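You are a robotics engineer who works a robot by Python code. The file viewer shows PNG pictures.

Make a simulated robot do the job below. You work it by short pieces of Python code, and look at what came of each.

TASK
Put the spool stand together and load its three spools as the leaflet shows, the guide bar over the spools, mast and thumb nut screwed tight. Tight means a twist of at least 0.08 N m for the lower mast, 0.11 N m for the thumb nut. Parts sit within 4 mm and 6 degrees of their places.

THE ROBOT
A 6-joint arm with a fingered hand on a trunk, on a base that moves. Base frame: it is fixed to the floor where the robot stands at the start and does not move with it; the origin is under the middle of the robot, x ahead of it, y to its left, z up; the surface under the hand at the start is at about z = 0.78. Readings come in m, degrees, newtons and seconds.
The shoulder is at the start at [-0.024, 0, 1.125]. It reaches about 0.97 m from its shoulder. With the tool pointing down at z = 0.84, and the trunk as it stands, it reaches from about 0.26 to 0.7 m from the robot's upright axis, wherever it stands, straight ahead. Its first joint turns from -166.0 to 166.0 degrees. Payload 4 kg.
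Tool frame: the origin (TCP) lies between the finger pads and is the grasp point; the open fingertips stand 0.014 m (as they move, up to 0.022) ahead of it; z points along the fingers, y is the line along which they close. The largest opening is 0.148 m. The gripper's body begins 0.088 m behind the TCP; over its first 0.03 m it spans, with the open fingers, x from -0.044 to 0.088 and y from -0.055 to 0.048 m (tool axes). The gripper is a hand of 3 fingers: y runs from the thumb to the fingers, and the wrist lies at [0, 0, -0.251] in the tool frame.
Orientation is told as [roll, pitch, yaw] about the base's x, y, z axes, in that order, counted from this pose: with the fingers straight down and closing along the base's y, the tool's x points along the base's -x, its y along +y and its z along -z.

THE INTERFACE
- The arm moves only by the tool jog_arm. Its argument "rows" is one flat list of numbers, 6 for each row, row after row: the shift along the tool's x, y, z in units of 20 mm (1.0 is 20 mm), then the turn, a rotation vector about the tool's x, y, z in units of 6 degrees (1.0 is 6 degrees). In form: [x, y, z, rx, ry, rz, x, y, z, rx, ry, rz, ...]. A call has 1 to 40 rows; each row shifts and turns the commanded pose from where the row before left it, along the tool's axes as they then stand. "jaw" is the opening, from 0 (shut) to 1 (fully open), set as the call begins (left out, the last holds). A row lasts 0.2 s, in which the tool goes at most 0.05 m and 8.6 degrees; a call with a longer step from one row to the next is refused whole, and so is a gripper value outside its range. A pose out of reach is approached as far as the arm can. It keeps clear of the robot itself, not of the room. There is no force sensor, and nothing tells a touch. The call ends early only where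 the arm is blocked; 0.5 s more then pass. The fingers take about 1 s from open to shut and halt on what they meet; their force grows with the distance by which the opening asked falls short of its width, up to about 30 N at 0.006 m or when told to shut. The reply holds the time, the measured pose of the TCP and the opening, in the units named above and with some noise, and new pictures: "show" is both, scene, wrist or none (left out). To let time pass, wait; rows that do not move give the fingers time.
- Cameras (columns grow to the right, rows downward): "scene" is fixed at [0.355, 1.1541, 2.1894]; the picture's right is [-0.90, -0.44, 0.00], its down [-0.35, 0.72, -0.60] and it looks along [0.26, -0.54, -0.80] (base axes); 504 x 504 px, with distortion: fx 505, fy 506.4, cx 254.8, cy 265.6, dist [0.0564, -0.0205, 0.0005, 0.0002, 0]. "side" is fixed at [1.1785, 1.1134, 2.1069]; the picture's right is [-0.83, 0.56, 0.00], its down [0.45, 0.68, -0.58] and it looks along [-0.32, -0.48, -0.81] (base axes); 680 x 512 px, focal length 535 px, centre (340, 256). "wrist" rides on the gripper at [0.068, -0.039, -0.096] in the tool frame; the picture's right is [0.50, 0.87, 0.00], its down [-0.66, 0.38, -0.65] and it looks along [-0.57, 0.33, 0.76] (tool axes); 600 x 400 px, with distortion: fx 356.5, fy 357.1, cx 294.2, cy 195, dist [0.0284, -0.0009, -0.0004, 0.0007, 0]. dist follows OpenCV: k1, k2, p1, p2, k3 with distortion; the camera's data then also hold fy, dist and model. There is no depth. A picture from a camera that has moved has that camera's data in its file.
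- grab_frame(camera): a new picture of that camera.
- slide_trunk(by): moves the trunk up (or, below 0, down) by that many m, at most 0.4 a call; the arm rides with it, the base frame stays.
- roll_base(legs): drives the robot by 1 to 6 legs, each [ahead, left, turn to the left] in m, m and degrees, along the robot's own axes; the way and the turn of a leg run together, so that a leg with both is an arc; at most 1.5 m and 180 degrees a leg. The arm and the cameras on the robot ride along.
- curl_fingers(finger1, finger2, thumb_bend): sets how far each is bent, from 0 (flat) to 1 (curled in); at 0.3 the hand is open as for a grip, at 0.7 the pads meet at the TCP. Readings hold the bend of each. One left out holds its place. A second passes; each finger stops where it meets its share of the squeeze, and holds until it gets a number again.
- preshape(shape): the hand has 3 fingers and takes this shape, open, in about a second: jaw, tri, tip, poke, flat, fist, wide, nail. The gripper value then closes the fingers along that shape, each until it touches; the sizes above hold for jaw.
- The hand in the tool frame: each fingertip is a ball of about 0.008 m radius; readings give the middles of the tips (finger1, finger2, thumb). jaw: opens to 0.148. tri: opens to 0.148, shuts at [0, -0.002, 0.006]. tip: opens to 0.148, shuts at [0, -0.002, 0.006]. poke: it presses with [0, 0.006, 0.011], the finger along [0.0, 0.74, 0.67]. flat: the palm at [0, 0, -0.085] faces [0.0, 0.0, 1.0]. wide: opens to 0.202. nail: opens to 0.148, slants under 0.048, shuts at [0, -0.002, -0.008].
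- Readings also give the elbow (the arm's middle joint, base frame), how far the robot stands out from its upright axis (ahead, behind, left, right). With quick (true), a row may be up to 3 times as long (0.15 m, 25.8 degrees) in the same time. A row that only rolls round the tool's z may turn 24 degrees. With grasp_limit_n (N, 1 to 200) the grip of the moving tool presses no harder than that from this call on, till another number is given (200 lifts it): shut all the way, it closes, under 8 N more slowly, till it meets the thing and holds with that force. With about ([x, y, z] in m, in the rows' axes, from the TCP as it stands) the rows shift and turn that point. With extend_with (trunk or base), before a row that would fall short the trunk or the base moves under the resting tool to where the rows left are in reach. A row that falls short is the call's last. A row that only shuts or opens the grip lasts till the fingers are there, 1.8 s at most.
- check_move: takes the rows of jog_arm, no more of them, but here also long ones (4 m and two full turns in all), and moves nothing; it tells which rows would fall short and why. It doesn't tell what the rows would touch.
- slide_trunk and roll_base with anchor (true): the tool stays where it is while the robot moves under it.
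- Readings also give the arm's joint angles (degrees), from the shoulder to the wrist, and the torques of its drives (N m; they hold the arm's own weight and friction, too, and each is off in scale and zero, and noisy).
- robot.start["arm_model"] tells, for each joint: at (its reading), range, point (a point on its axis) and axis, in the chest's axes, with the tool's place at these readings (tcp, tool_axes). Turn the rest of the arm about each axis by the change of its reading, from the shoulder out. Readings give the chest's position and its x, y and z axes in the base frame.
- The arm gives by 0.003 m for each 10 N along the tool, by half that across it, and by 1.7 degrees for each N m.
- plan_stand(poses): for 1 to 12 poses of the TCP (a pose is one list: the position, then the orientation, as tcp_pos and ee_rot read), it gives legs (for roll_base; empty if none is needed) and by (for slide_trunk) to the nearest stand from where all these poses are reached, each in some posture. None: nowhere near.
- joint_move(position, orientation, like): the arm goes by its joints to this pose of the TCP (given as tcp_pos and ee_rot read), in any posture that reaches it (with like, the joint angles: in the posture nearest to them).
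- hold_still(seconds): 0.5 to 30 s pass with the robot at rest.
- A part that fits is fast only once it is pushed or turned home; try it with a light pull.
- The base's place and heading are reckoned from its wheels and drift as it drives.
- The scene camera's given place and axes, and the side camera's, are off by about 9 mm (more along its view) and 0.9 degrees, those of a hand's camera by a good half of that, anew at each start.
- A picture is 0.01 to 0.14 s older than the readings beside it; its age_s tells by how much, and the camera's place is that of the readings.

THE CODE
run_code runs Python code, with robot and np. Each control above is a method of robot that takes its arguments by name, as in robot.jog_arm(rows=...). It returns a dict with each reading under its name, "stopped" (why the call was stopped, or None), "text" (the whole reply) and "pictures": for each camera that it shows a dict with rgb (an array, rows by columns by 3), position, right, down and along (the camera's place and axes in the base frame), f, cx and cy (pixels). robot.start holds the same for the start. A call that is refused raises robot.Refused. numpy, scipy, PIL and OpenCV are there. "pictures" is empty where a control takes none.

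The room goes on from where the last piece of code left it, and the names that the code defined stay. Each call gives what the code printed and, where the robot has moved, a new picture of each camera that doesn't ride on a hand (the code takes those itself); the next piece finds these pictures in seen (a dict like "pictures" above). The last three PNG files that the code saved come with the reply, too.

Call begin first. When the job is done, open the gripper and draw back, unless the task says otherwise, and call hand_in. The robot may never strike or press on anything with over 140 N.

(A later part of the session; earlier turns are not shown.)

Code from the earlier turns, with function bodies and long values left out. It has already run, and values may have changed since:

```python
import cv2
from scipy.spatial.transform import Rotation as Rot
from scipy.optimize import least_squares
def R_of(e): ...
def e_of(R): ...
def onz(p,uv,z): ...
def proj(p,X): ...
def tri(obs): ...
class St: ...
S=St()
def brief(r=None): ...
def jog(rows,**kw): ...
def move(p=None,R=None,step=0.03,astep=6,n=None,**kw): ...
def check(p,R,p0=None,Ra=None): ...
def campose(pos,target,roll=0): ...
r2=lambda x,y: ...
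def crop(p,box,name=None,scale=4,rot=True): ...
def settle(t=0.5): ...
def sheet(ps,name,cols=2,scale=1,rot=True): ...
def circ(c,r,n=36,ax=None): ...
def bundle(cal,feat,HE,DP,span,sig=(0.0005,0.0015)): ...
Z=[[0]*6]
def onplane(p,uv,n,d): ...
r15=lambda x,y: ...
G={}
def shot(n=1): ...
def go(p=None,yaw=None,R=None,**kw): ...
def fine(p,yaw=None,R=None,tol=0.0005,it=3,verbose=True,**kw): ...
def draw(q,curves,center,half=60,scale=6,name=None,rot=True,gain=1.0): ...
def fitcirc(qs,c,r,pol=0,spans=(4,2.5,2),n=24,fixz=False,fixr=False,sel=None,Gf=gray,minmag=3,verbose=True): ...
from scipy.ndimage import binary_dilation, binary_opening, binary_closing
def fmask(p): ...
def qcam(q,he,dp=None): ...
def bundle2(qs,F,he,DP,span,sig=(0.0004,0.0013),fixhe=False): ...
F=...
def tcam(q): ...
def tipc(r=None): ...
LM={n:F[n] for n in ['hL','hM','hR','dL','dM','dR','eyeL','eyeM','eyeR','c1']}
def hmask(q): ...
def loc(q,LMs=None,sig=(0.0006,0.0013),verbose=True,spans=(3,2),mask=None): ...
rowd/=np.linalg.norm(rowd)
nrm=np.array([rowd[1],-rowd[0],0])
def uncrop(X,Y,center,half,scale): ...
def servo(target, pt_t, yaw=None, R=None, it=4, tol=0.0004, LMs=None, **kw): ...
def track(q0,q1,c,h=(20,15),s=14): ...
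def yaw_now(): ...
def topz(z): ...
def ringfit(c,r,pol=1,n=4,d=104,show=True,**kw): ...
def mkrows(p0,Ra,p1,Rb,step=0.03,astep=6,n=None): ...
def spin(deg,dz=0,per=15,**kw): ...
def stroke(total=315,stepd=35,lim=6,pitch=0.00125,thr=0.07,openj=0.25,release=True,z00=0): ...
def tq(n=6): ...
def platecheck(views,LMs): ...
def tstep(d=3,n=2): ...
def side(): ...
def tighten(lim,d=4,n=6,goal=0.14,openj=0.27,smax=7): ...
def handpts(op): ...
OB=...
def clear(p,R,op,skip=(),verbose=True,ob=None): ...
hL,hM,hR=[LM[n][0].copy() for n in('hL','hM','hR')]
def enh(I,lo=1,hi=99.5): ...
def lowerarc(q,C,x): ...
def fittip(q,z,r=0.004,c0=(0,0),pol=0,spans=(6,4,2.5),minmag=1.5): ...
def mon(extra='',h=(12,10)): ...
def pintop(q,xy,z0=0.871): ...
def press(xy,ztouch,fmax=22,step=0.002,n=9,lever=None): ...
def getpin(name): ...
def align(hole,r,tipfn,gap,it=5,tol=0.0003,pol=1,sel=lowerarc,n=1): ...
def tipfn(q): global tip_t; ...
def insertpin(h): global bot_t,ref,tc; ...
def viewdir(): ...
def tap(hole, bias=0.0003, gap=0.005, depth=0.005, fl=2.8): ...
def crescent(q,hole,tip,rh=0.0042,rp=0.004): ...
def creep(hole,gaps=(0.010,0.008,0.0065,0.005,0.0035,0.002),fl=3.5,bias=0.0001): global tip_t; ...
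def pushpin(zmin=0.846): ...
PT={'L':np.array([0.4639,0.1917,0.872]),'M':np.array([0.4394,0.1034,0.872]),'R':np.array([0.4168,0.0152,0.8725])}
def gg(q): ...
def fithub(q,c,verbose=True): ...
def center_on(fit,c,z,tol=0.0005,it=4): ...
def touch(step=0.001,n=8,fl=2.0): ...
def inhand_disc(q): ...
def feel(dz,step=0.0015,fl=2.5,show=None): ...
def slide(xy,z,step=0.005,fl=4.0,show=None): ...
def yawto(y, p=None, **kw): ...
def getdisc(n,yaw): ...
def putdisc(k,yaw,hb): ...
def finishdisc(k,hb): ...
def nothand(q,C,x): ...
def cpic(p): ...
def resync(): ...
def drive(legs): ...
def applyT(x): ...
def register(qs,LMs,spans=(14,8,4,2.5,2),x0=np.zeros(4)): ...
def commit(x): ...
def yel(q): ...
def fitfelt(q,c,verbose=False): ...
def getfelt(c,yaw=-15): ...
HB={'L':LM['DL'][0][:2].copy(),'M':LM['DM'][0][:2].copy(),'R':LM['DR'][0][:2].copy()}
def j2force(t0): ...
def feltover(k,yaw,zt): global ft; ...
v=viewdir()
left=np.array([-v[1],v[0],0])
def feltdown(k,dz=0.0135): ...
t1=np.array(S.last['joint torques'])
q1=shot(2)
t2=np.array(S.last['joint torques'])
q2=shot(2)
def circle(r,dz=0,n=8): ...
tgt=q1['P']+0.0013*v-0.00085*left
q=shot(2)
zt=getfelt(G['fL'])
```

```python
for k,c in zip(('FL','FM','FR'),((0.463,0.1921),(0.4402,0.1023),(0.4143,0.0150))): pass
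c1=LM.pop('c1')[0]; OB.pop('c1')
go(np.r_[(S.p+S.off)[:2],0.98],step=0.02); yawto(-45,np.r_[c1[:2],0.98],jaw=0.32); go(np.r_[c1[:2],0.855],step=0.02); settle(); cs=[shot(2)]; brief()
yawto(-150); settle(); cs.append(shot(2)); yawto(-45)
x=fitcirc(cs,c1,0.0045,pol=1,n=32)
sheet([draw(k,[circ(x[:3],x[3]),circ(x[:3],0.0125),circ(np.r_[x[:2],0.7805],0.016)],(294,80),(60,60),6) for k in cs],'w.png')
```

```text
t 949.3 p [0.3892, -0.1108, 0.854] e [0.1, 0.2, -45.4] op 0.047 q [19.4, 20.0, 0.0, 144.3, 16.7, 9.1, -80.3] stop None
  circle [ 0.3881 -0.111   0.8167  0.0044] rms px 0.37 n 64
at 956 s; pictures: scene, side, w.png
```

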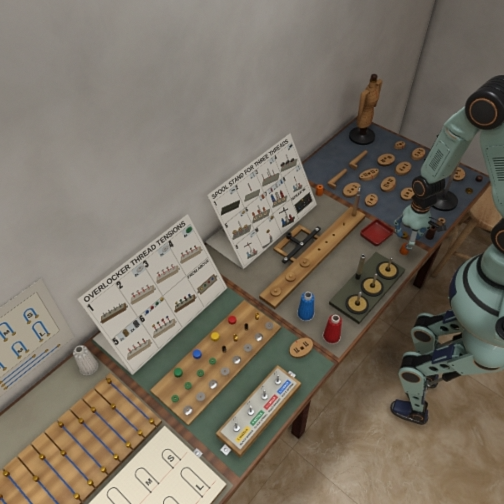

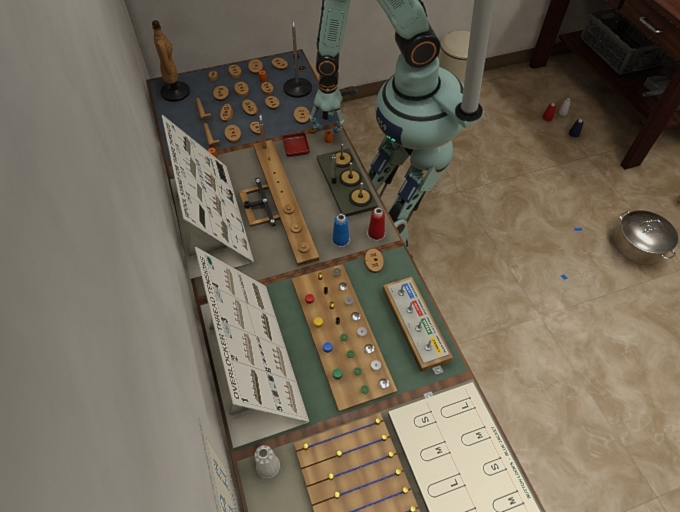

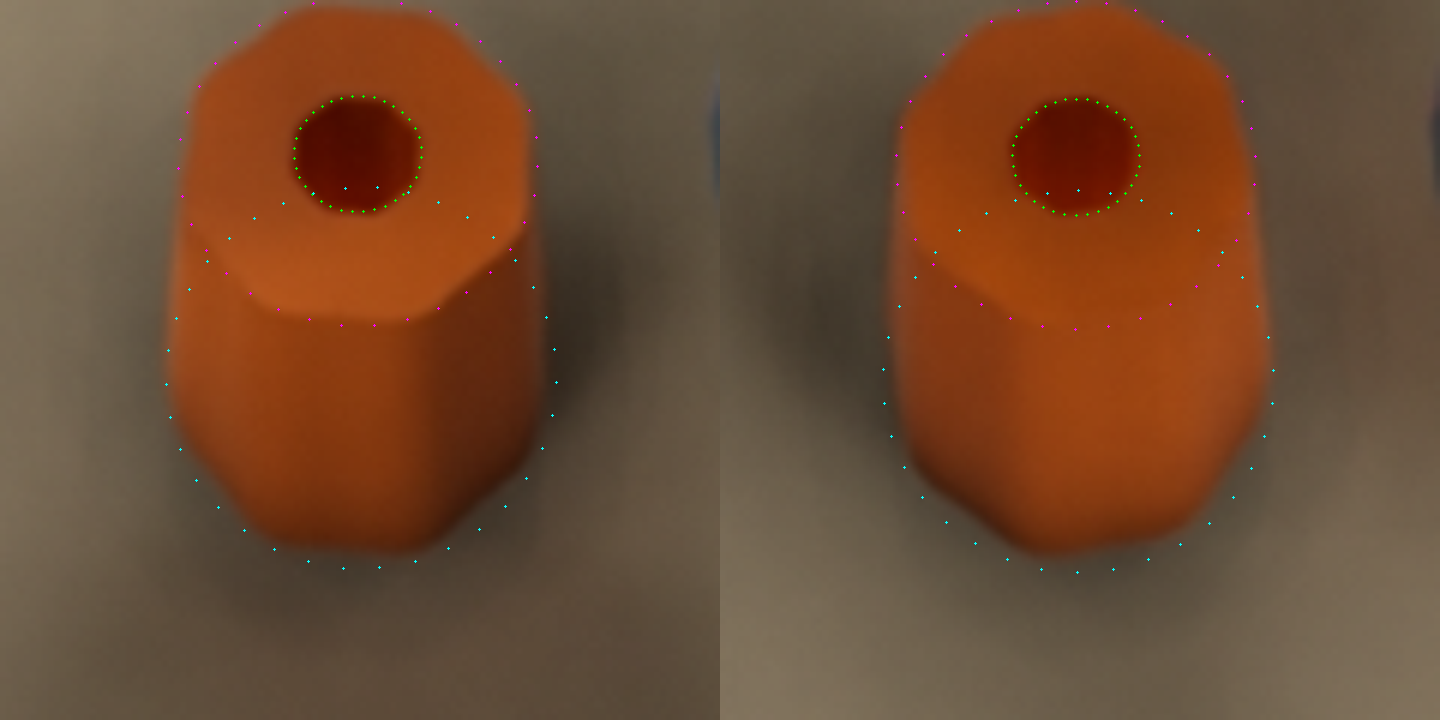

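```python
CZ=0.8167
def red(q): return q['rgb'][...,0].astype(float)
def fitcone(q,c,verbose=False): return fitcirc([q],c,0.0044,pol=1,spans=(6,4,2.5,2),n=32,fixz=True,fixr=True,minmag=4,Gf=red,verbose=verbose)[:3]
def gripcone(c):
    settle(); q=shot(2); h=fitcone(q,np.r_[c[:2],CZ],True); draw(q,[circ(h,0.0044)],(294,130),(130,120),2,'w.png')
    def isbore(q,h):
        u=proj(q,circ(h,0.002,8)).round().astype(int); w=proj(q,circ(h,0.008,8)).round().astype(int); a,b=np.median(q['rgb'][u[:,1],u[:,0]],0),np.median(q['rgb'][w[:,1],w[:,0]],0); print(' bore',a,b); return a[0]<0.75*b[0] and b[0]>1.7*b[1]
    assert isbore(q,h)
    q,h=center_on(fitcone,h,0.838); assert isbore(q,h)
    go(np.r_[(S.p+S.off)[:2],0.802],step=0.008); settle(); a=shot(); h=fitcone(a,h); print('z',a['P'][2],'off',(a['R'].T@(h-a['P'])*1000).round(1)); assert isbore(a,h)
    jog(Z*5,jaw=0,grasp_limit_n=7); settle(); b=shot(); print(S.last['opening'],S.last['fingertips'])
    move(S.p+[0,0,0.018],step=0.004); settle(); c=shot();print(S.last['opening'],S.last['fingertips'])
    zt=b['P'][2]-CZ; ct=fitcone(tcam(c),np.r_[0,0,zt],True)
    sheet([draw(tcam(k),[circ(ct,0.0044),circ(ct+[0,0,0.036],0.0155)],(294,170),(90,100),3) for k in (a,b,c)],'w.png',cols=3); return ct
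ct=gripcone(x[:3])
go(np.r_[(S.p+S.off)[:2],0.99],step=0.02)
qs=[]
for p,yaw in [((0.41,0.02,0.99),-45),((0.45,0.15,0.99),-75),((0.44,0.13,0.99),-140),((0.43,0.06,0.99),20)]:
    yawto(yaw,p); settle(); q=shot(2); q['mask']=hmask(q)|binary_dilation(q['rgb'][...,0]>1.9*q['rgb'][...,1].astype(float)+10,iterations=5); qs.append(q)
F3={k:[v[0].copy(),v[1],v[2]] for k,v in LM.items()}
for k,c in zip(('FL','FM','FR'),((0.463,0.1921),(0.4402,0.1023),(0.4143,0.0150))): F3[k]=[np.r_[c,0.8089],0.029,-1]
qq=[loc(q,mask=q['mask']) for q in qs]
for k in('FL','FM','FR'):
    x=fitcirc(qq,F3[k][0],0.029,pol=-1,spans=(4,2.5,2),n=48,sel=lambda q,C,x:(lambda u:~q['mask'][u[:,1],u[:,0]])(np.clip(proj(q,C).astype(int),0,[599,399]))); LM[k]=[x[:3],x[3],-1]
sheet([draw(q,[circ(LM[n][0],LM[n][1]) for n in LM]+[circ(PT[k],0.003,12) for k in PT],(300,200),(300,200),1) for q in qq],'w2.png')
```

```text
circle [ 0.3882 -0.1114  0.8167  0.0044] rms px 0.18 n 32
 bore [84. 12.  0.] [147.   65.5  21.5]
 err [-0.7 -0.1 -0.3]
 err [ 0.3  0.4 -0.3]
 bore [78.  14.5  0. ] [153.5  68.5  18. ]
z 0.8005223874049562 off [  0.7  -0.8 -16.2]
 bore [89.5 19.   0.5] [177.   79.5  23. ]
0.0261 [[0.0159, 0.0095, 0.0059], [-0.0183, 0.0104, 0.0055], [0.0, -0.0202, 0.0046]]
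0.0262 [[0.0177, 0.0091, 0.0065], [-0.0183, 0.0104, 0.0055], [0.0, -0.0202, 0.0046]]
  circle [-0.0014  0.0006 -0.0161  0.0044] rms px 0.29 n 32
  loc ['DL', 'DM', 'DR'] [-0.26  0.02  0.29] [0.03 0.01 0.01] rms 0.62
  loc ['DM', 'DR'] [-1.02 -0.18 -0.61] [0.02 0.02 0.06] rms 0.47
  loc ['DM'] [-0.01 -0.17  0.37] [-0.01  0.   -0.  ] rms 0.27
  loc ['mast', 'DM'] [-1.14 -0.68  1.54] [ 0.01  0.09 -0.  ] rms 0.29
  circle [0.4619 0.192  0.809  0.0291] rms px 0.29 n 60
  circle [0.4399 0.1026 0.809  0.0291] rms px 0.3 n 171
  circle [0.4137 0.0149 0.8093 0.0291] rms px 0.18 n 64
at 980 s; pictures: scene, side, w.png, w2.png
```

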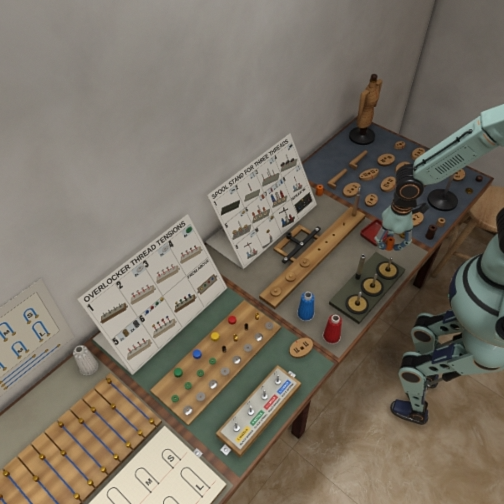

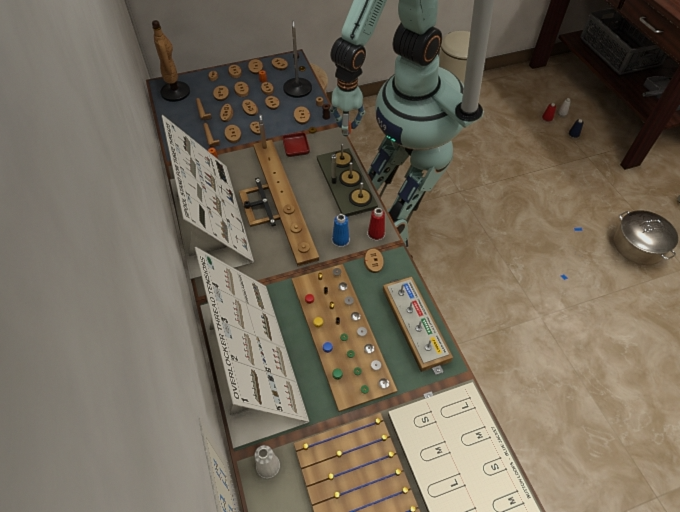

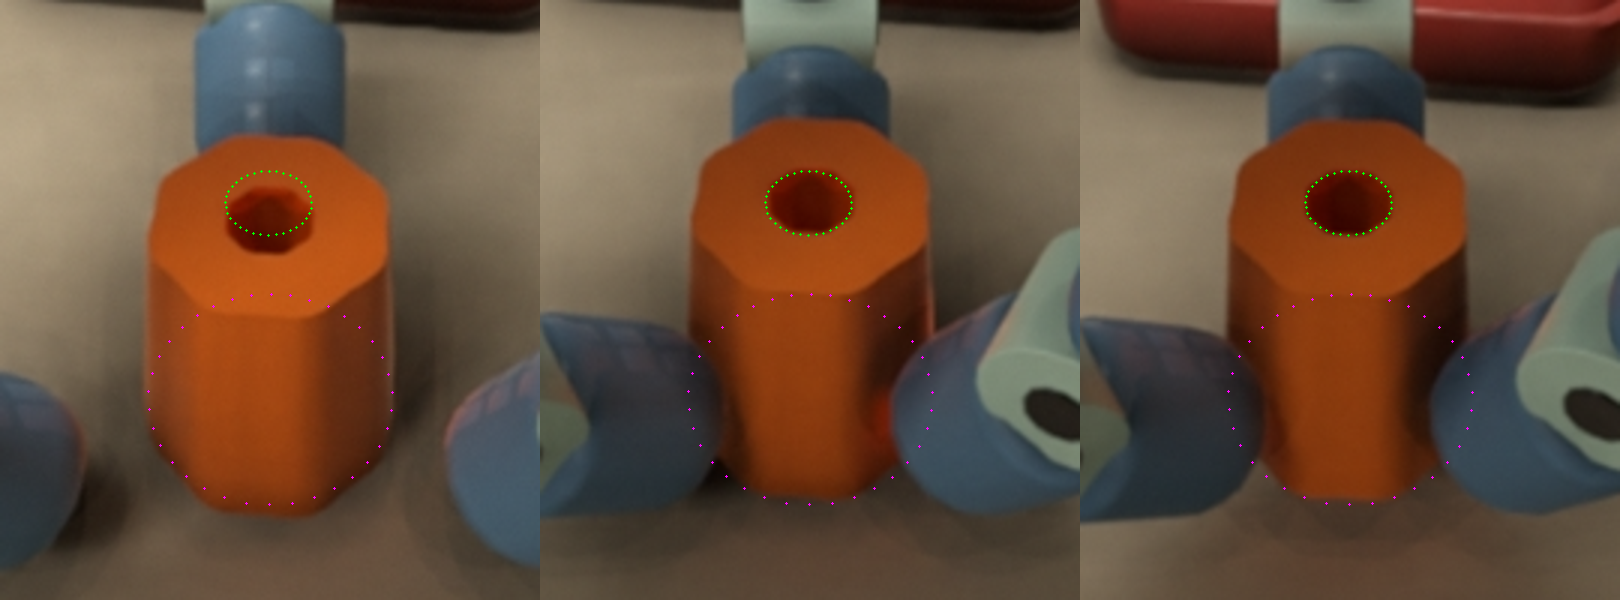

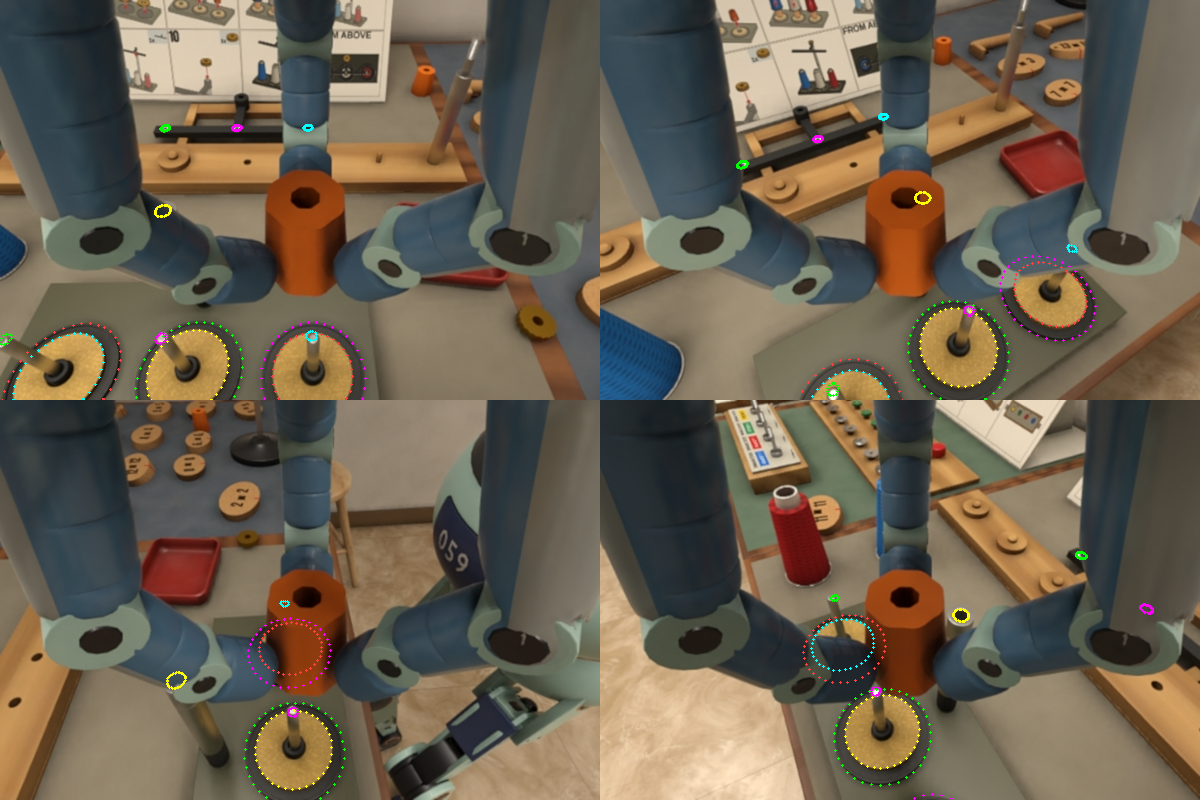

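```python
def hmask(q):
    a=cv2.GaussianBlur(q['rgb'],(5,5),0).astype(float)
    m=fmask(q)|(a[...,0]>1.9*a[...,1]+10); m=binary_opening(m,iterations=2); return binary_dilation(m,iterations=5)
def coneover(k,yaw):
    global ct
    go(np.r_[(S.p+S.off)[:2],0.985],step=0.02); yawto(yaw,np.r_[PT[k][:2],0.985]); clear(np.r_[HB[k],0.832],yaw,0.04,['pin'+k])
    go(np.r_[PT[k][:2],0.945],step=0.015); settle(); q0=loc(shot(2)); ct=fitcone(tcam(q0),ct,True)
    q=servo(PT[k]+[0,0,0.004],ct+[0,0,0.036],step=0.012,tol=0.0004,it=5)
    sh=[]; ok=feel(0.012,show=sh,fl=3.0); print(ok)
    sheet([draw(j,[circ(PT[k],0.003),j['P']+circ(ct,0.0044)@j['R'].T,circ(LM['F'+k][0],0.029)],(294,130),(80,130),3) for j in [q0,q,sh[-1]]],'w.png',cols=3); return ok
ok=coneover('R',-60)
```

```text
clear mm {'pinM': 27}
  loc ['eyeM', 'eyeR', 'DR', 'FR'] [-0.42  0.12  0.11] [ 0.    0.06 -0.07] rms 0.45
  circle [-0.0013  0.0007 -0.0161  0.0044] rms px 0.2 n 32
  loc ['eyeM', 'eyeR', 'DM', 'FM', 'FR'] [-0.62 -0.13 -0.33] [-0.03 -0.07 -0.01] rms 0.49
 err mm [-0.49 -0.07  0.43]
  loc ['eyeM', 'eyeR', 'DM', 'FM', 'FR'] [-0.7  -0.08 -0.36] [-0.03 -0.07 -0.02] rms 0.47
 err mm [-0.57 -0.02  0.5 ]
  loc ['eyeM', 'eyeR', 'DM', 'FM', 'FR'] [-1.06 -0.27 -0.69] [-0.02 -0.01 -0.01] rms 0.52
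 err mm [ 0.48  0.36 -0.59]
  loc ['eyeM', 'eyeR', 'DM', 'FM', 'FR'] [-1.11 -0.21 -0.69] [-0.02 -0.01 -0.02] rms 0.51
 err mm [ 0.43  0.37 -0.59]
  loc ['eyeM', 'eyeR', 'DM', 'FM', 'FR'] [-0.23 -0.04 -0.13] [-0.03 -0.07  0.02] rms 0.47
 err mm [-0.6  -0.05  0.36]
 feel [(0.8954, 0.6), (0.8939, -0.6), (0.8924, -1.9), (0.8919, 0.2), (0.8903, -0.2), (0.8884, -3.3), (0.8868, -0.9), (0.8854, -0.6)]
True
at 994 s; pictures: scene, side, w.png
```

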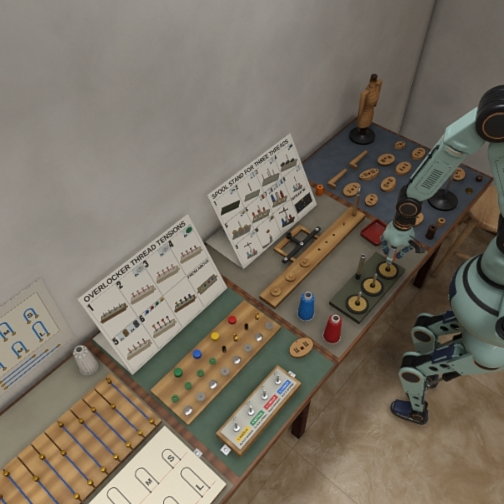

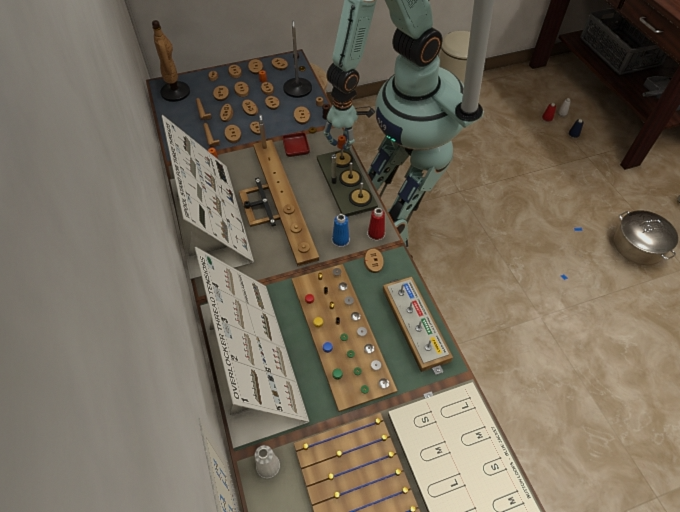

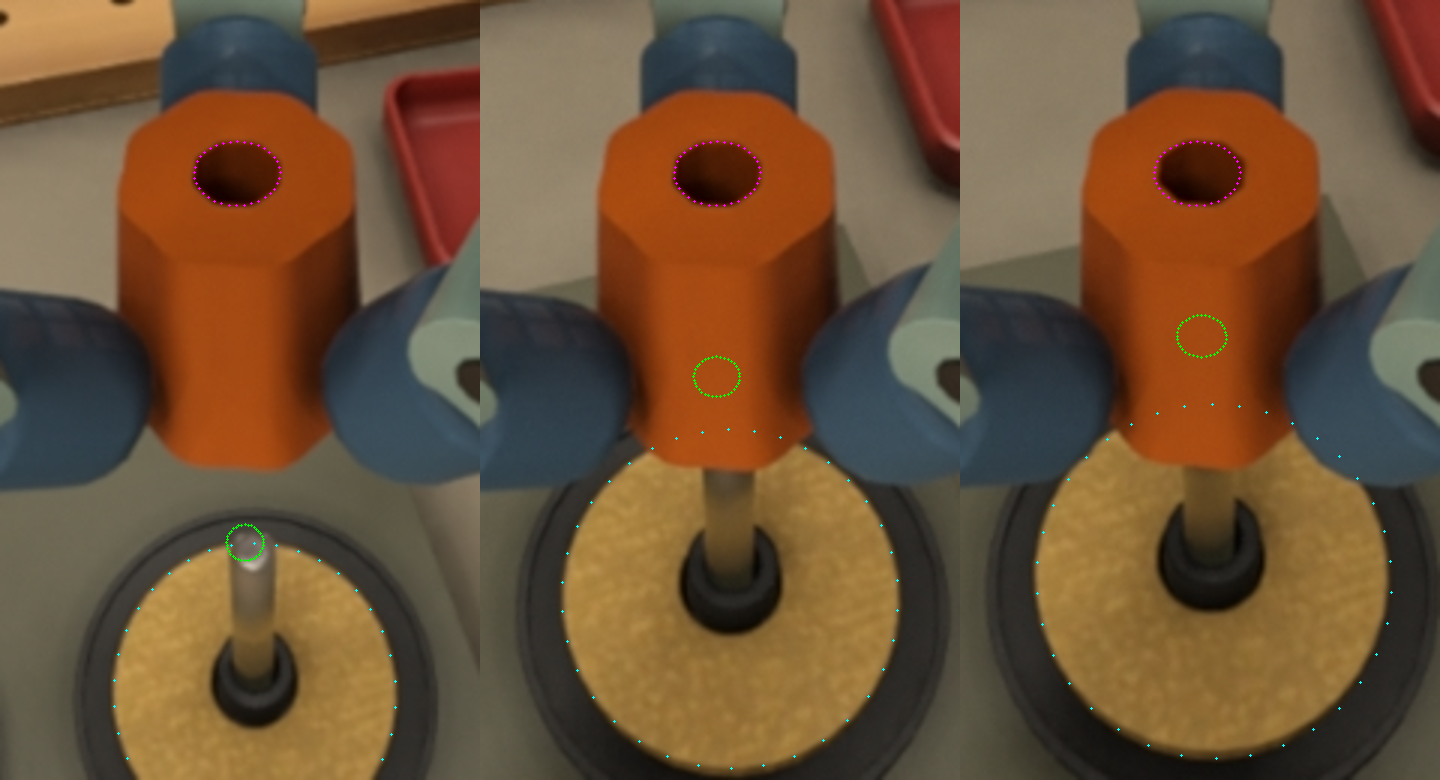

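```python
def conedown(k,hb):
    base=(S.p+S.off)[:2]+0.7*(hb[:2]-PT[k][:2])
    ok=slide(base,0.838,step=0.005,fl=7); a=shot()
    sh=[]; feel(0.012,step=0.001,fl=6,show=sh); b=sh[-1]; print('z',b['P'][2],fitcone(tcam(b),ct))
    sheet([draw(j,[],(294,190),(80,130),3) for j in (a,b)],'w2.png')
conedown('R',hR)
```

```text
slide [(0.8797, -2.0, 0.1, 0.0), (0.8682, -2.0, 0.0, 0.1), (0.8533, -1.7, -0.1, -0.0), (0.839, -4.4, -0.2, 0.0)]
 feel [(0.8377, 0.9), (0.8377, 0.7), (0.836, -0.5), (0.8343, 1.3), (0.8339, 4.1), (0.8336, 8.6)]
z 0.8338613743444635 [-0.002   0.0011 -0.0161]
at 1004 s; pictures: scene, side, w2.png
```

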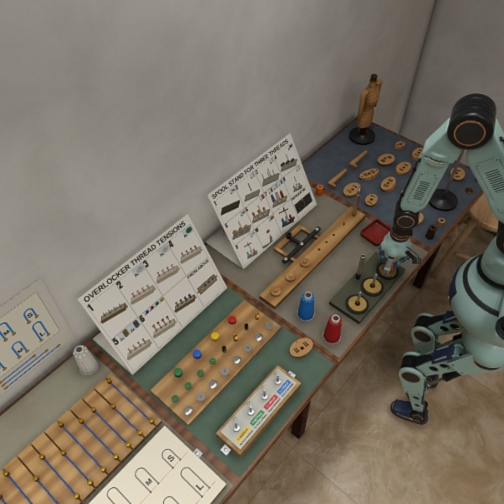

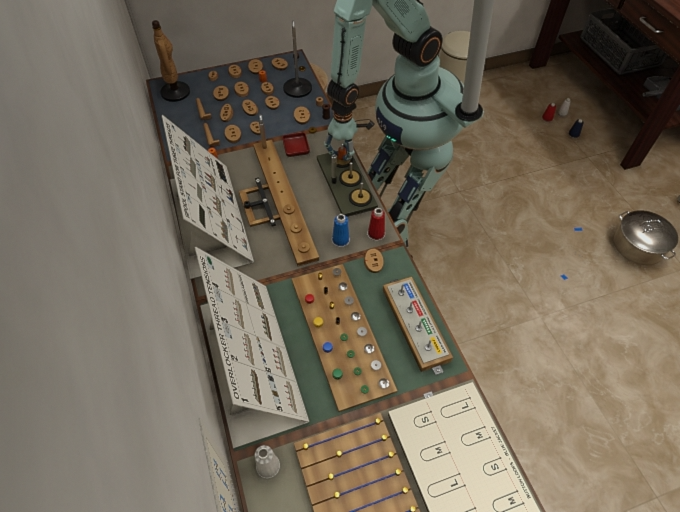

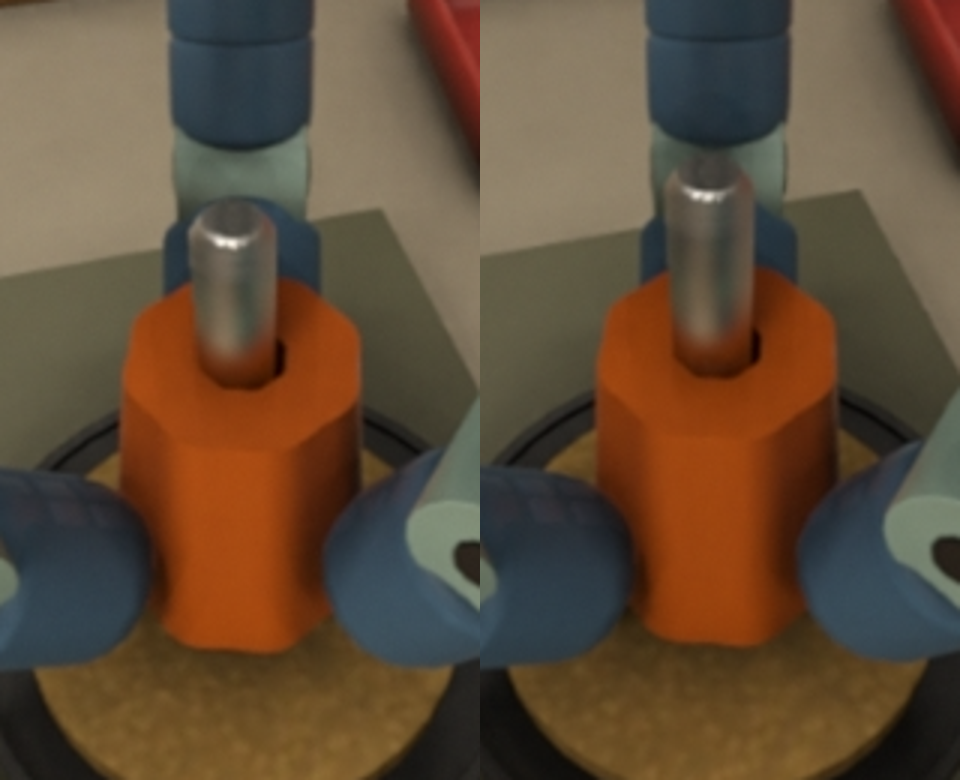

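```python
def conerelease():
    move(S.p+[0,0,0.002]); jog(Z*3,jaw=0.28); move(S.p+[0,0,0.05],step=0.01); go(np.r_[(S.p+S.off)[:2],1.0],step=0.02)
conerelease()
c2=F['c2'][0].copy(); OB.pop('c2')
# leaflet as a cloud of points
LFa=np.array([0.7567,-0.1943,0.78]);LFb=np.array([0.8986,-0.2413,1.036])
LFP=np.array([LFa+(LFb-LFa)*t+rowd*s for t in np.linspace(0,1,60) for s in np.linspace(0,0.43,86)])
def clearL(p,R,op,P=None):
    from scipy.spatial import cKDTree
    R=R_of((0,0,R)) if np.ndim(R)==0 else R; H=handpts(op);W=np.array(p)+H[:,:3]@R.T
    return round(float((cKDTree(LFP if P is None else P).query(W)[0]-H[:,3]).min())*1000)
for y in(-15,-35,-50): print(y,[clearL(np.r_[c2[:2],z],y,0.047) for z in(0.80,0.85,0.9,1.0)],clear(np.r_[c2[:2],0.8],y,0.047,verbose=False))
yawto(-35,(0.62,-0.20,1.02),jaw=0.32); go(np.r_[c2[:2]-0.02*rowd[:2],1.0]); go(np.r_[c2[:2],0.87],step=0.015); settle(); brief(); q=shot(2)
draw(q,[circ(c2,0.0044),LFP[::86]],(300,200),(300,200),2,'w.png')
```

```text
-15 [7, 16, 18, 57] {}
-35 [16, 24, 33, 60] {}
-50 [9, 24, 42, 68] {}
t 1015.7 p [0.7712, -0.262, 0.8701] e [0.0, 0.4, -35.5] op 0.0476 q [20.9, 65.2, 0.0, 37.8, 3.0, 70.4, -76.2] stop None
at 1016 s; pictures: scene, side, w.png
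```

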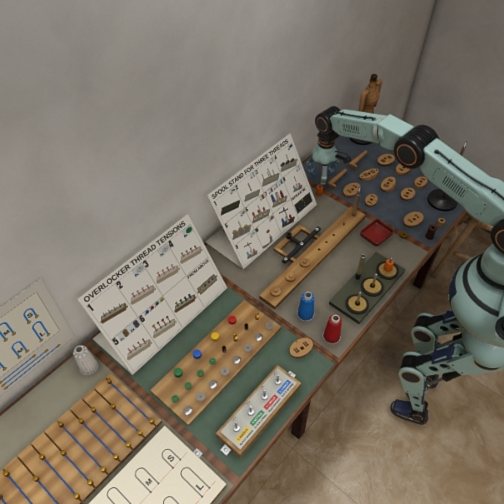

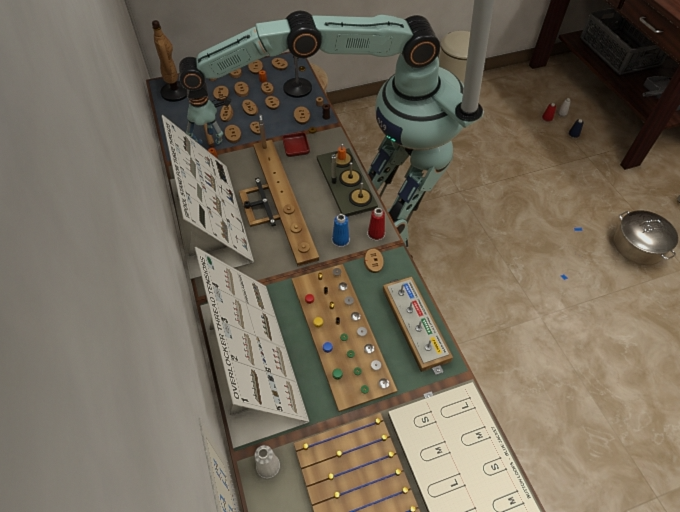

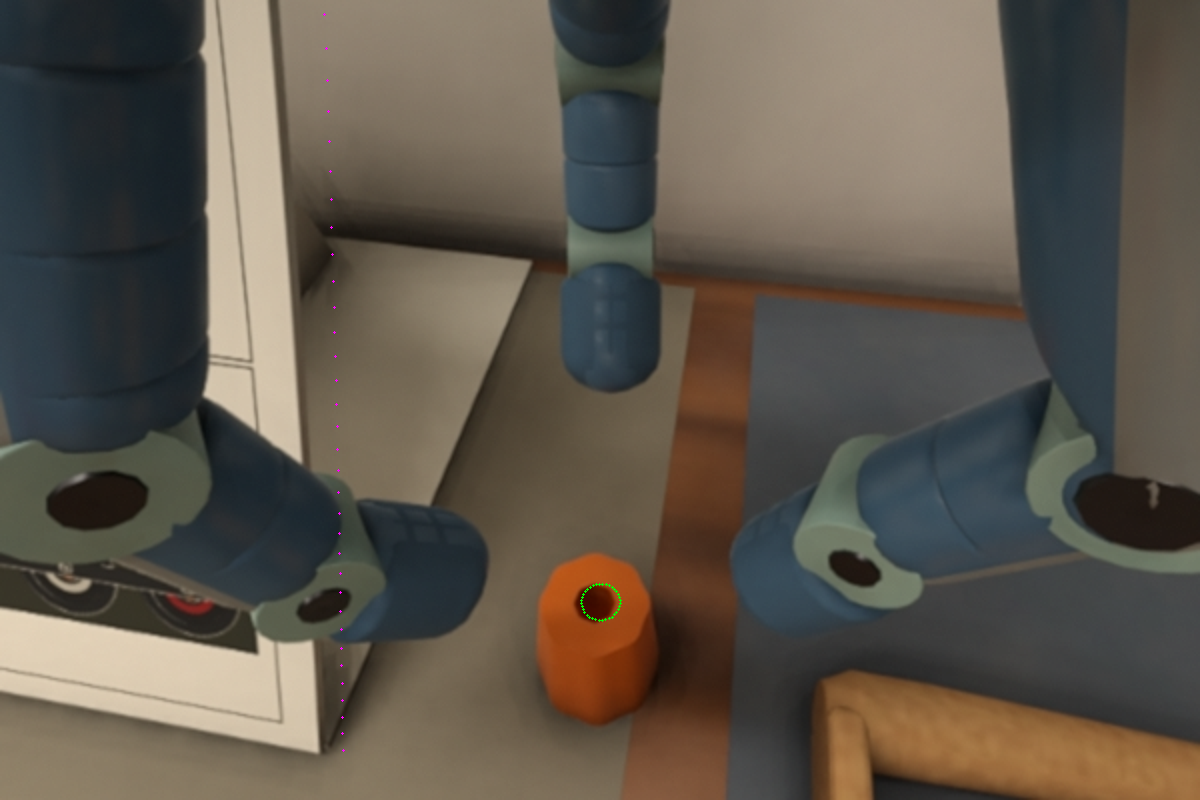

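```python
print(onz(q,r2(815,690),0.80)@rowd, onz(q,r2(815,690),0.80)@nrm)
go(np.r_[c2[:2],0.855],step=0.015,jaw=0.29)
ct=gripcone(c2); assert 0.022<S.last['opening']<0.031
go(np.r_[c2[:2]-0.015*rowd[:2],0.90],step=0.015); go(np.r_[c2[:2]-0.02*rowd[:2]-0.03*nrm[:2],1.02],step=0.02); go((0.55,-0.05,1.02))
ok=coneover('M',-5)
```

```text
-0.09895533004664442 0.8076438333276659
  circle [ 0.7716 -0.2583  0.8167  0.0044] rms px 0.15 n 32
 bore [55.  9.  0.] [135.5  58.5  17. ]
 err [-0.7 -1.2 -1.6]
 err [ 0.1 -0.8  0.7]
 err [-0.4 -0.3 -1. ]
 bore [60.  12.5  0. ] [143.5  62.5  19. ]
z 0.8027980412988651 off [ -1.7   0.7 -13.9]
 bore [53. 10.  0.] [128.   53.5  14.5]
0.0251 [[0.0189, 0.0108, 0.0059], [-0.0174, 0.0089, 0.0067], [0.0002, -0.0197, 0.0065]]
0.0257 [[0.0189, 0.0118, 0.0055], [-0.0174, 0.0089, 0.0067], [0.0, -0.0197, 0.0065]]
  circle [-0.0002  0.0015 -0.014   0.0044] rms px 0.23 n 32
  clear mm {'mast': 7, 'pinR': 24}
  loc ['eyeL', 'mast', 'DM', 'FM'] [-0.04 -0.45 -0.25] [-0.01  0.01 -0.03] rms 0.45
  circle [ 0.0003  0.0021 -0.014   0.0044] rms px 0.25 n 32
  loc ['eyeL', 'mast', 'DM', 'FM'] [-1.24 -0.28  0.76] [-0.04 -0.02 -0.03] rms 0.45
 err mm [-1.95  3.23  1.2 ]
  loc ['eyeL', 'mast', 'FM'] [-0.54 -0.2   0.97] [-0.01 -0.05 -0.04] rms 0.25
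 err mm [0.4  0.95 1.18]
  loc ['eyeL', 'mast', 'FM'] [-0.06 -0.04 -0.07] [-0.01 -0.01 -0.06] rms 0.27
 err mm [-0.15 -0.4   0.15]
 feel [(0.8973, -0.8), (0.8942, -0.3), (0.8942, -0.2), (0.8932, 0.3), (0.891, -0.3), (0.8887, -2.1), (0.8869, -0.8), (0.8863, -0.9)]
True
at 1045 s; pictures: scene, side, w.png
```

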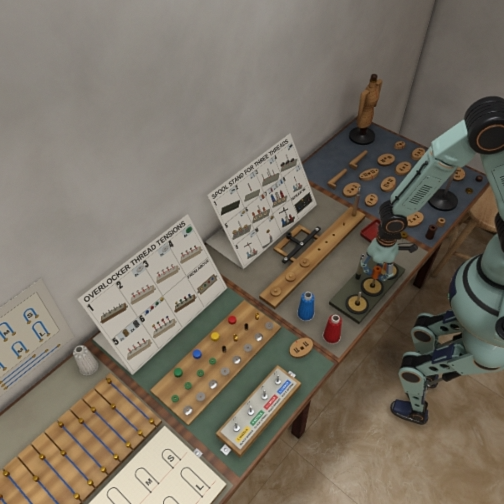

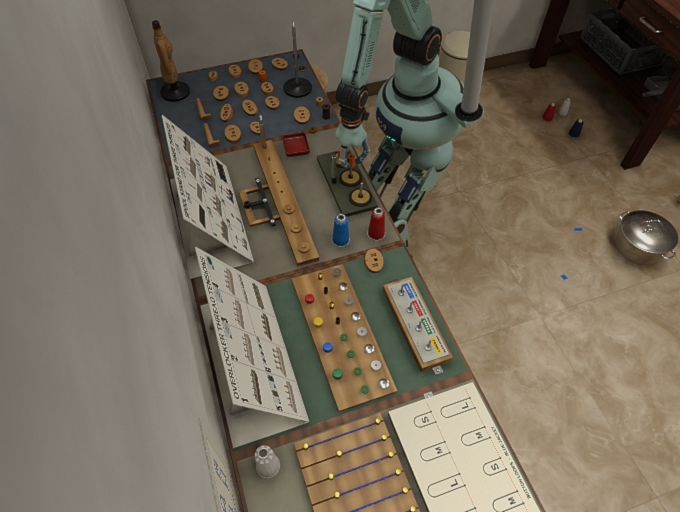

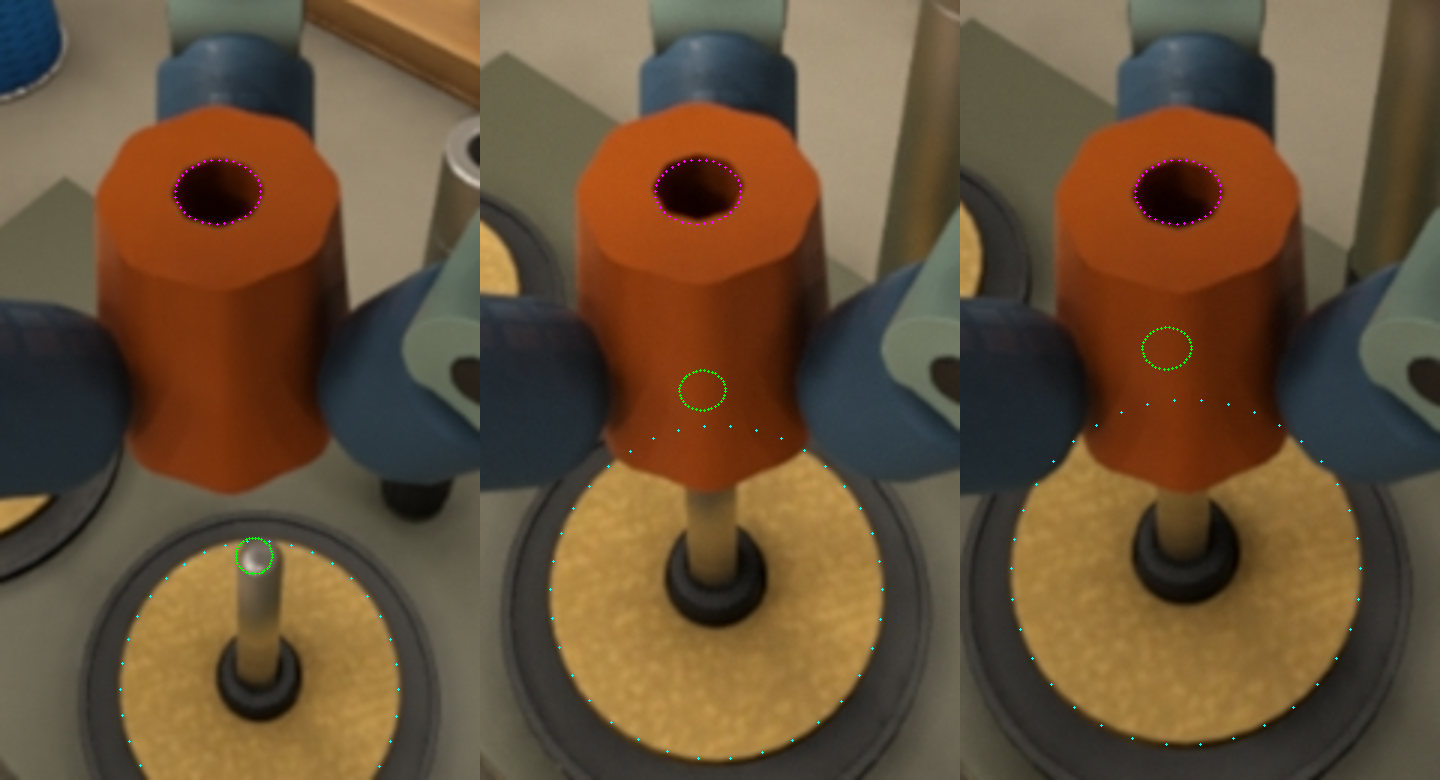

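```python
conedown('M',hM); conerelease()
jog(Z*2,jaw=1); sq2=[]
for c,t in [((0.50,-0.02,1.17),(0.36,-0.46,0.93)),((0.66,-0.20,1.17),(0.36,-0.47,0.93))]:
    p,R=campose(c,t); print(p,e_of(R),check(p,R).split('\n')[0])
    yawto(e_of(R)[2],(p[0],p[1]+0.03,1.08)); go(p,R=R); settle(); brief(); sq2.append(shot(2))
sheet(sq2,'w.png',scale=1.5)
```

```text
slide [(0.8803, -0.8, 0.1, -0.0), (0.8658, -2.7, -0.0, 0.0), (0.8516, -3.4, 0.2, -0.1), (0.8375, -4.2, 0.2, 0.2)]
 feel [(0.8375, 0.4), (0.8361, -1.5), (0.8358, 1.2), (0.8361, 3.1), (0.836, 6.7)]
z 0.8353457791300176 [ 0.0001  0.0032 -0.014 ]
[ 0.4658 -0.1248  1.109 ] [  11.2333  -18.5716 -139.5568] every row is in reach
t 1067.5 p [0.4703, -0.1273, 1.1074] e [10.9, -18.7, -139.6] op 0.1475 q [4.3, -1.7, 0.0, 116.5, -22.5, 65.0, 54.5] stop None
[ 0.5802 -0.2707  1.1028] [   9.4364  -15.785  -169.3885] every row is in reach
t 1070.9 p [0.5797, -0.2736, 1.1001] e [9.5, -16.0, -169.7] op 0.1475 q [22.7, 24.8, 0.0, 78.7, -14.0, 78.2, 59.6] stop None
at 1071 s; pictures: scene, side, w2.png, w.png
```

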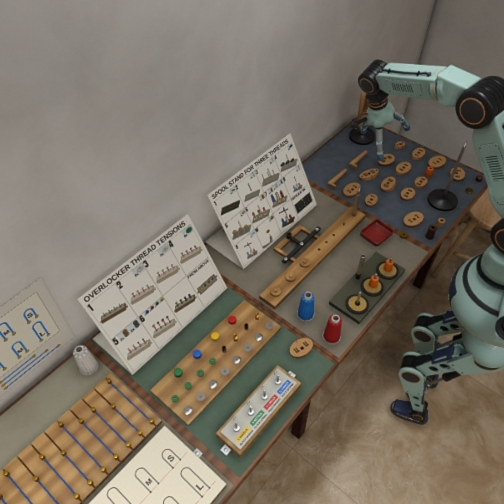

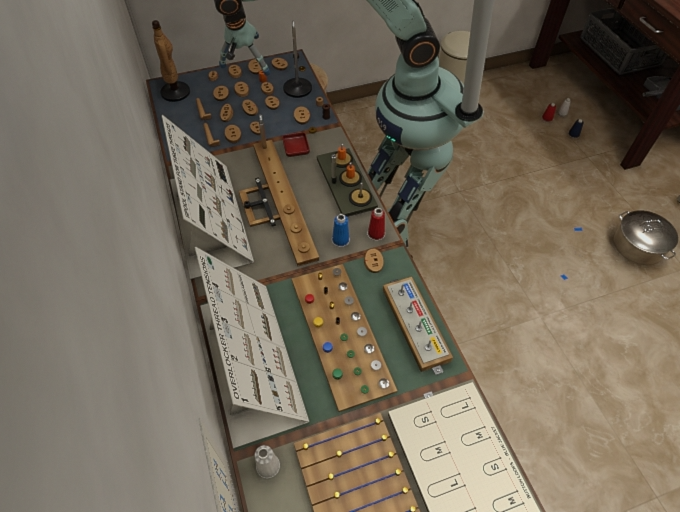

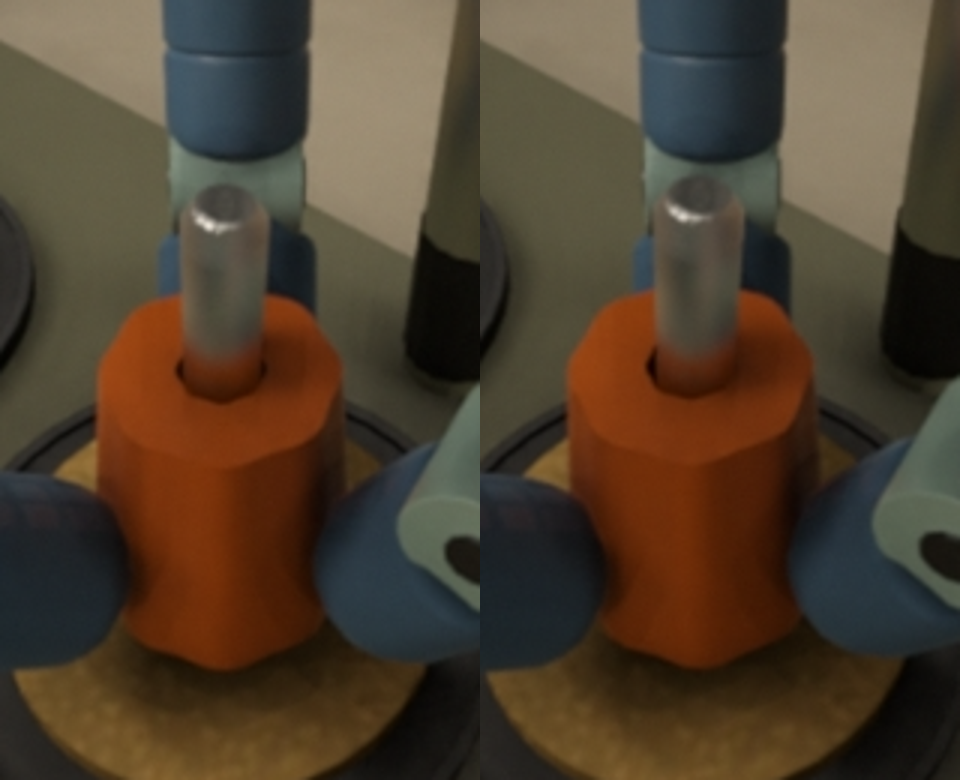

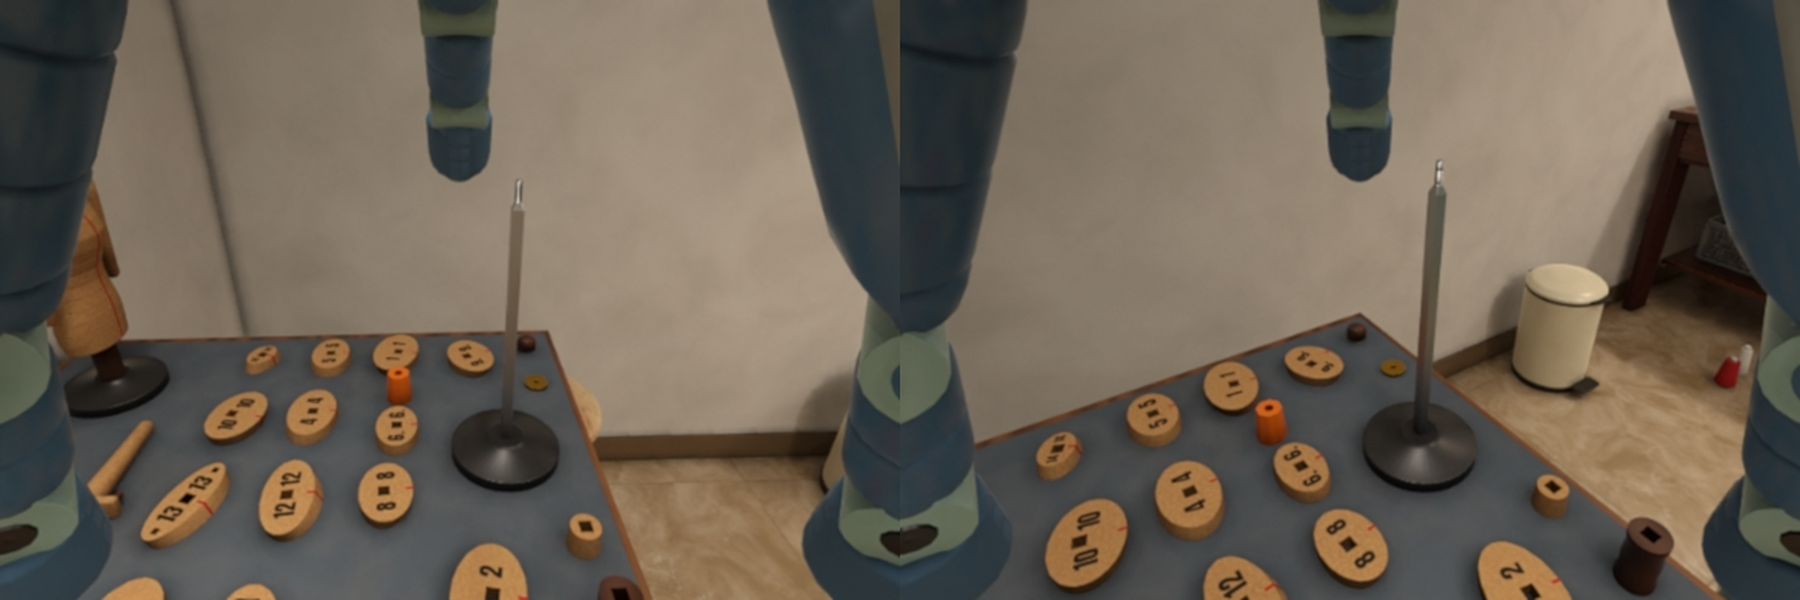

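```python
a,b=sq2
for n,u,v in [('poletop',(519,180),(1439,160)),('polebase',(506,432),(1421,431)),('c3',(398,373),(1269,407)),('s6',(397,425),(1301,466)),('s1',(396,350),(1231,383)),('s4',(311,411),(1189,492)),('nut2',(536,381),(1393,366))]:
    X,e=tri([(a,r15(*u)),(b,r15(*v))]); G[n]=X; print(n,X.round(4),e,'n',round(X@nrm,3),'row',round(X@rowd,3))
AM=robot.start['arm_model']
def chest(r=None):
    r=r or S.last; return S.TR@np.array(r['chest position'])+S.Tt, S.TR@np.array(r['chest axes']).T
def fk(qd,ch=None):
    cp,cR=ch or chest(); R=np.eye(3);t=np.zeros(3);P=[]
    for i in range(7):
        p=np.array(AM['point'][i]);ax=np.array(AM['axis'][i]); P.append(R@p+t)
        if np.linalg.norm(ax)>0:
            Ri=Rot.from_rotvec(ax/np.linalg.norm(ax)*np.radians(qd[i]-AM['at'][i])).as_matrix(); t=R@(p-Ri@p)+t; R=R@Ri
    return cp+cR@(R@np.array(AM['tcp'])+t), cR@R@np.array(AM['tool_axes']).T, cp+np.array(P)@cR.T
def ik(p,R,q0=None,ch=None):
    R=R_of((0,0,R)) if np.ndim(R)==0 else R; q0=np.array(S.last['joint angles'] if q0 is None else q0,float); idx=[0,1,3,4,5,6]
    def f(x):
        qd=q0.copy();qd[idx]=x;P,Rr,_=fk(qd,ch); return np.r_[P-p,0.2*Rot.from_matrix(Rr@R.T).as_rotvec()]
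    s=least_squares(f,q0[idx]); qd=q0.copy();qd[idx]=s.x; return qd,np.linalg.norm(s.fun)
P,R,J=fk(S.last['joint angles']); print(P,S.last['tcp_pos'],J,S.last['elbow'])
pole=G['poletop']; PP=np.array([[pole[0],pole[1],z] for z in np.linspace(0.78,pole[2],60)])
def seg(A,B,P):
    t=np.clip((P-A)@(B-A)/((B-A)@(B-A)),0,1); return np.linalg.norm(P-A-t[:,None]*(B-A),axis=1).min()
for tl in [(0,0),(10,0),(0,10),(10,10),(15,15)]:
  for yaw in(-150,):
    R=Rot.from_euler('xy',tl,degrees=True).as_matrix()@R_of((0,0,yaw)); qd,e=ik(np.r_[G['c3'][:2],0.802],R); P,Rr,J=fk(qd)
    print(tl,qd.round(0),round(e,4),'forearm',round(min(seg(J[4],J[5],PP),seg(J[3],J[4],PP)),3),'hand axis',round(seg(J[5],P,PP),3),'upper',round(seg(J[1],J[3],PP),3),'wrist',J[5].round(3),'hand',clearL(P,R,0.047,PP))
```

```text
poletop [ 0.3247 -0.4241  1.0631] [0.0001, 0.0001] n 0.425 row -0.324
polebase [ 0.3258 -0.4211  0.8044] [0.0018, 0.0018] n 0.425 row -0.321
c3 [ 0.411  -0.5443  0.8153] [0.0003, 0.0003] n 0.539 row -0.417
s6 [ 0.4261 -0.4835  0.7903] [0.0002, 0.0002] n 0.538 row -0.355
s1 [ 0.3975 -0.629   0.7927] [0.0003, 0.0003] n 0.549 row -0.503
s4 [ 0.5127 -0.5319  0.7934] [0.0, 0.0] n 0.634 row -0.379
nut2 [ 0.2443 -0.5205  0.7845] [0.0001, 0.0001] n 0.372 row -0.438
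[ 0.5798 -0.2748  1.1005] [0.5797, -0.2736, 1.1001] [[ 0.0898 -0.0158  0.9596]
 [ 0.1119 -0.0158  1.1256]
 [ 0.1684 -0.0339  1.2209]
 [ 0.3299 -0.0894  1.4234]
 [ 0.438  -0.1343  1.4203]
 [ 0.6398 -0.2222  1.3381]
 [ 0.6231 -0.2369  1.2718]] [0.3314, -0.0863, 1.4264]
(0, 0) [60. 56.  0. 77. 10. 43. -7.] 0.0 forearm 0.103 hand axis 0.148 upper 0.248 wrist [ 0.411 -0.544  1.053] hand 81
(10, 0) [ 62.  62.   0.  64.  13.  59. -10.] 0.0 forearm 0.109 hand axis 0.148 upper 0.208 wrist [ 0.411 -0.588  1.049] hand 88
(0, 10) [57. 59.  0. 70. -3. 52.  5.] 0.0 forearm 0.119 hand axis 0.148 upper 0.23 wrist [ 0.455 -0.544  1.049] hand 86
(10, 10) [59. 66.  0. 56.  3. 68.  0.] 0.0 forearm 0.113 hand axis 0.148 upper 0.186 wrist [ 0.454 -0.588  1.045] hand 94
(15, 15) [58. 74.  0. 41.  2. 82.  2.] 0.0 forearm 0.098 hand axis 0.148 upper 0.142 wrist [ 0.474 -0.609  1.036] hand 101
at 1071 s; pictures: none, as the robot has not moved
```

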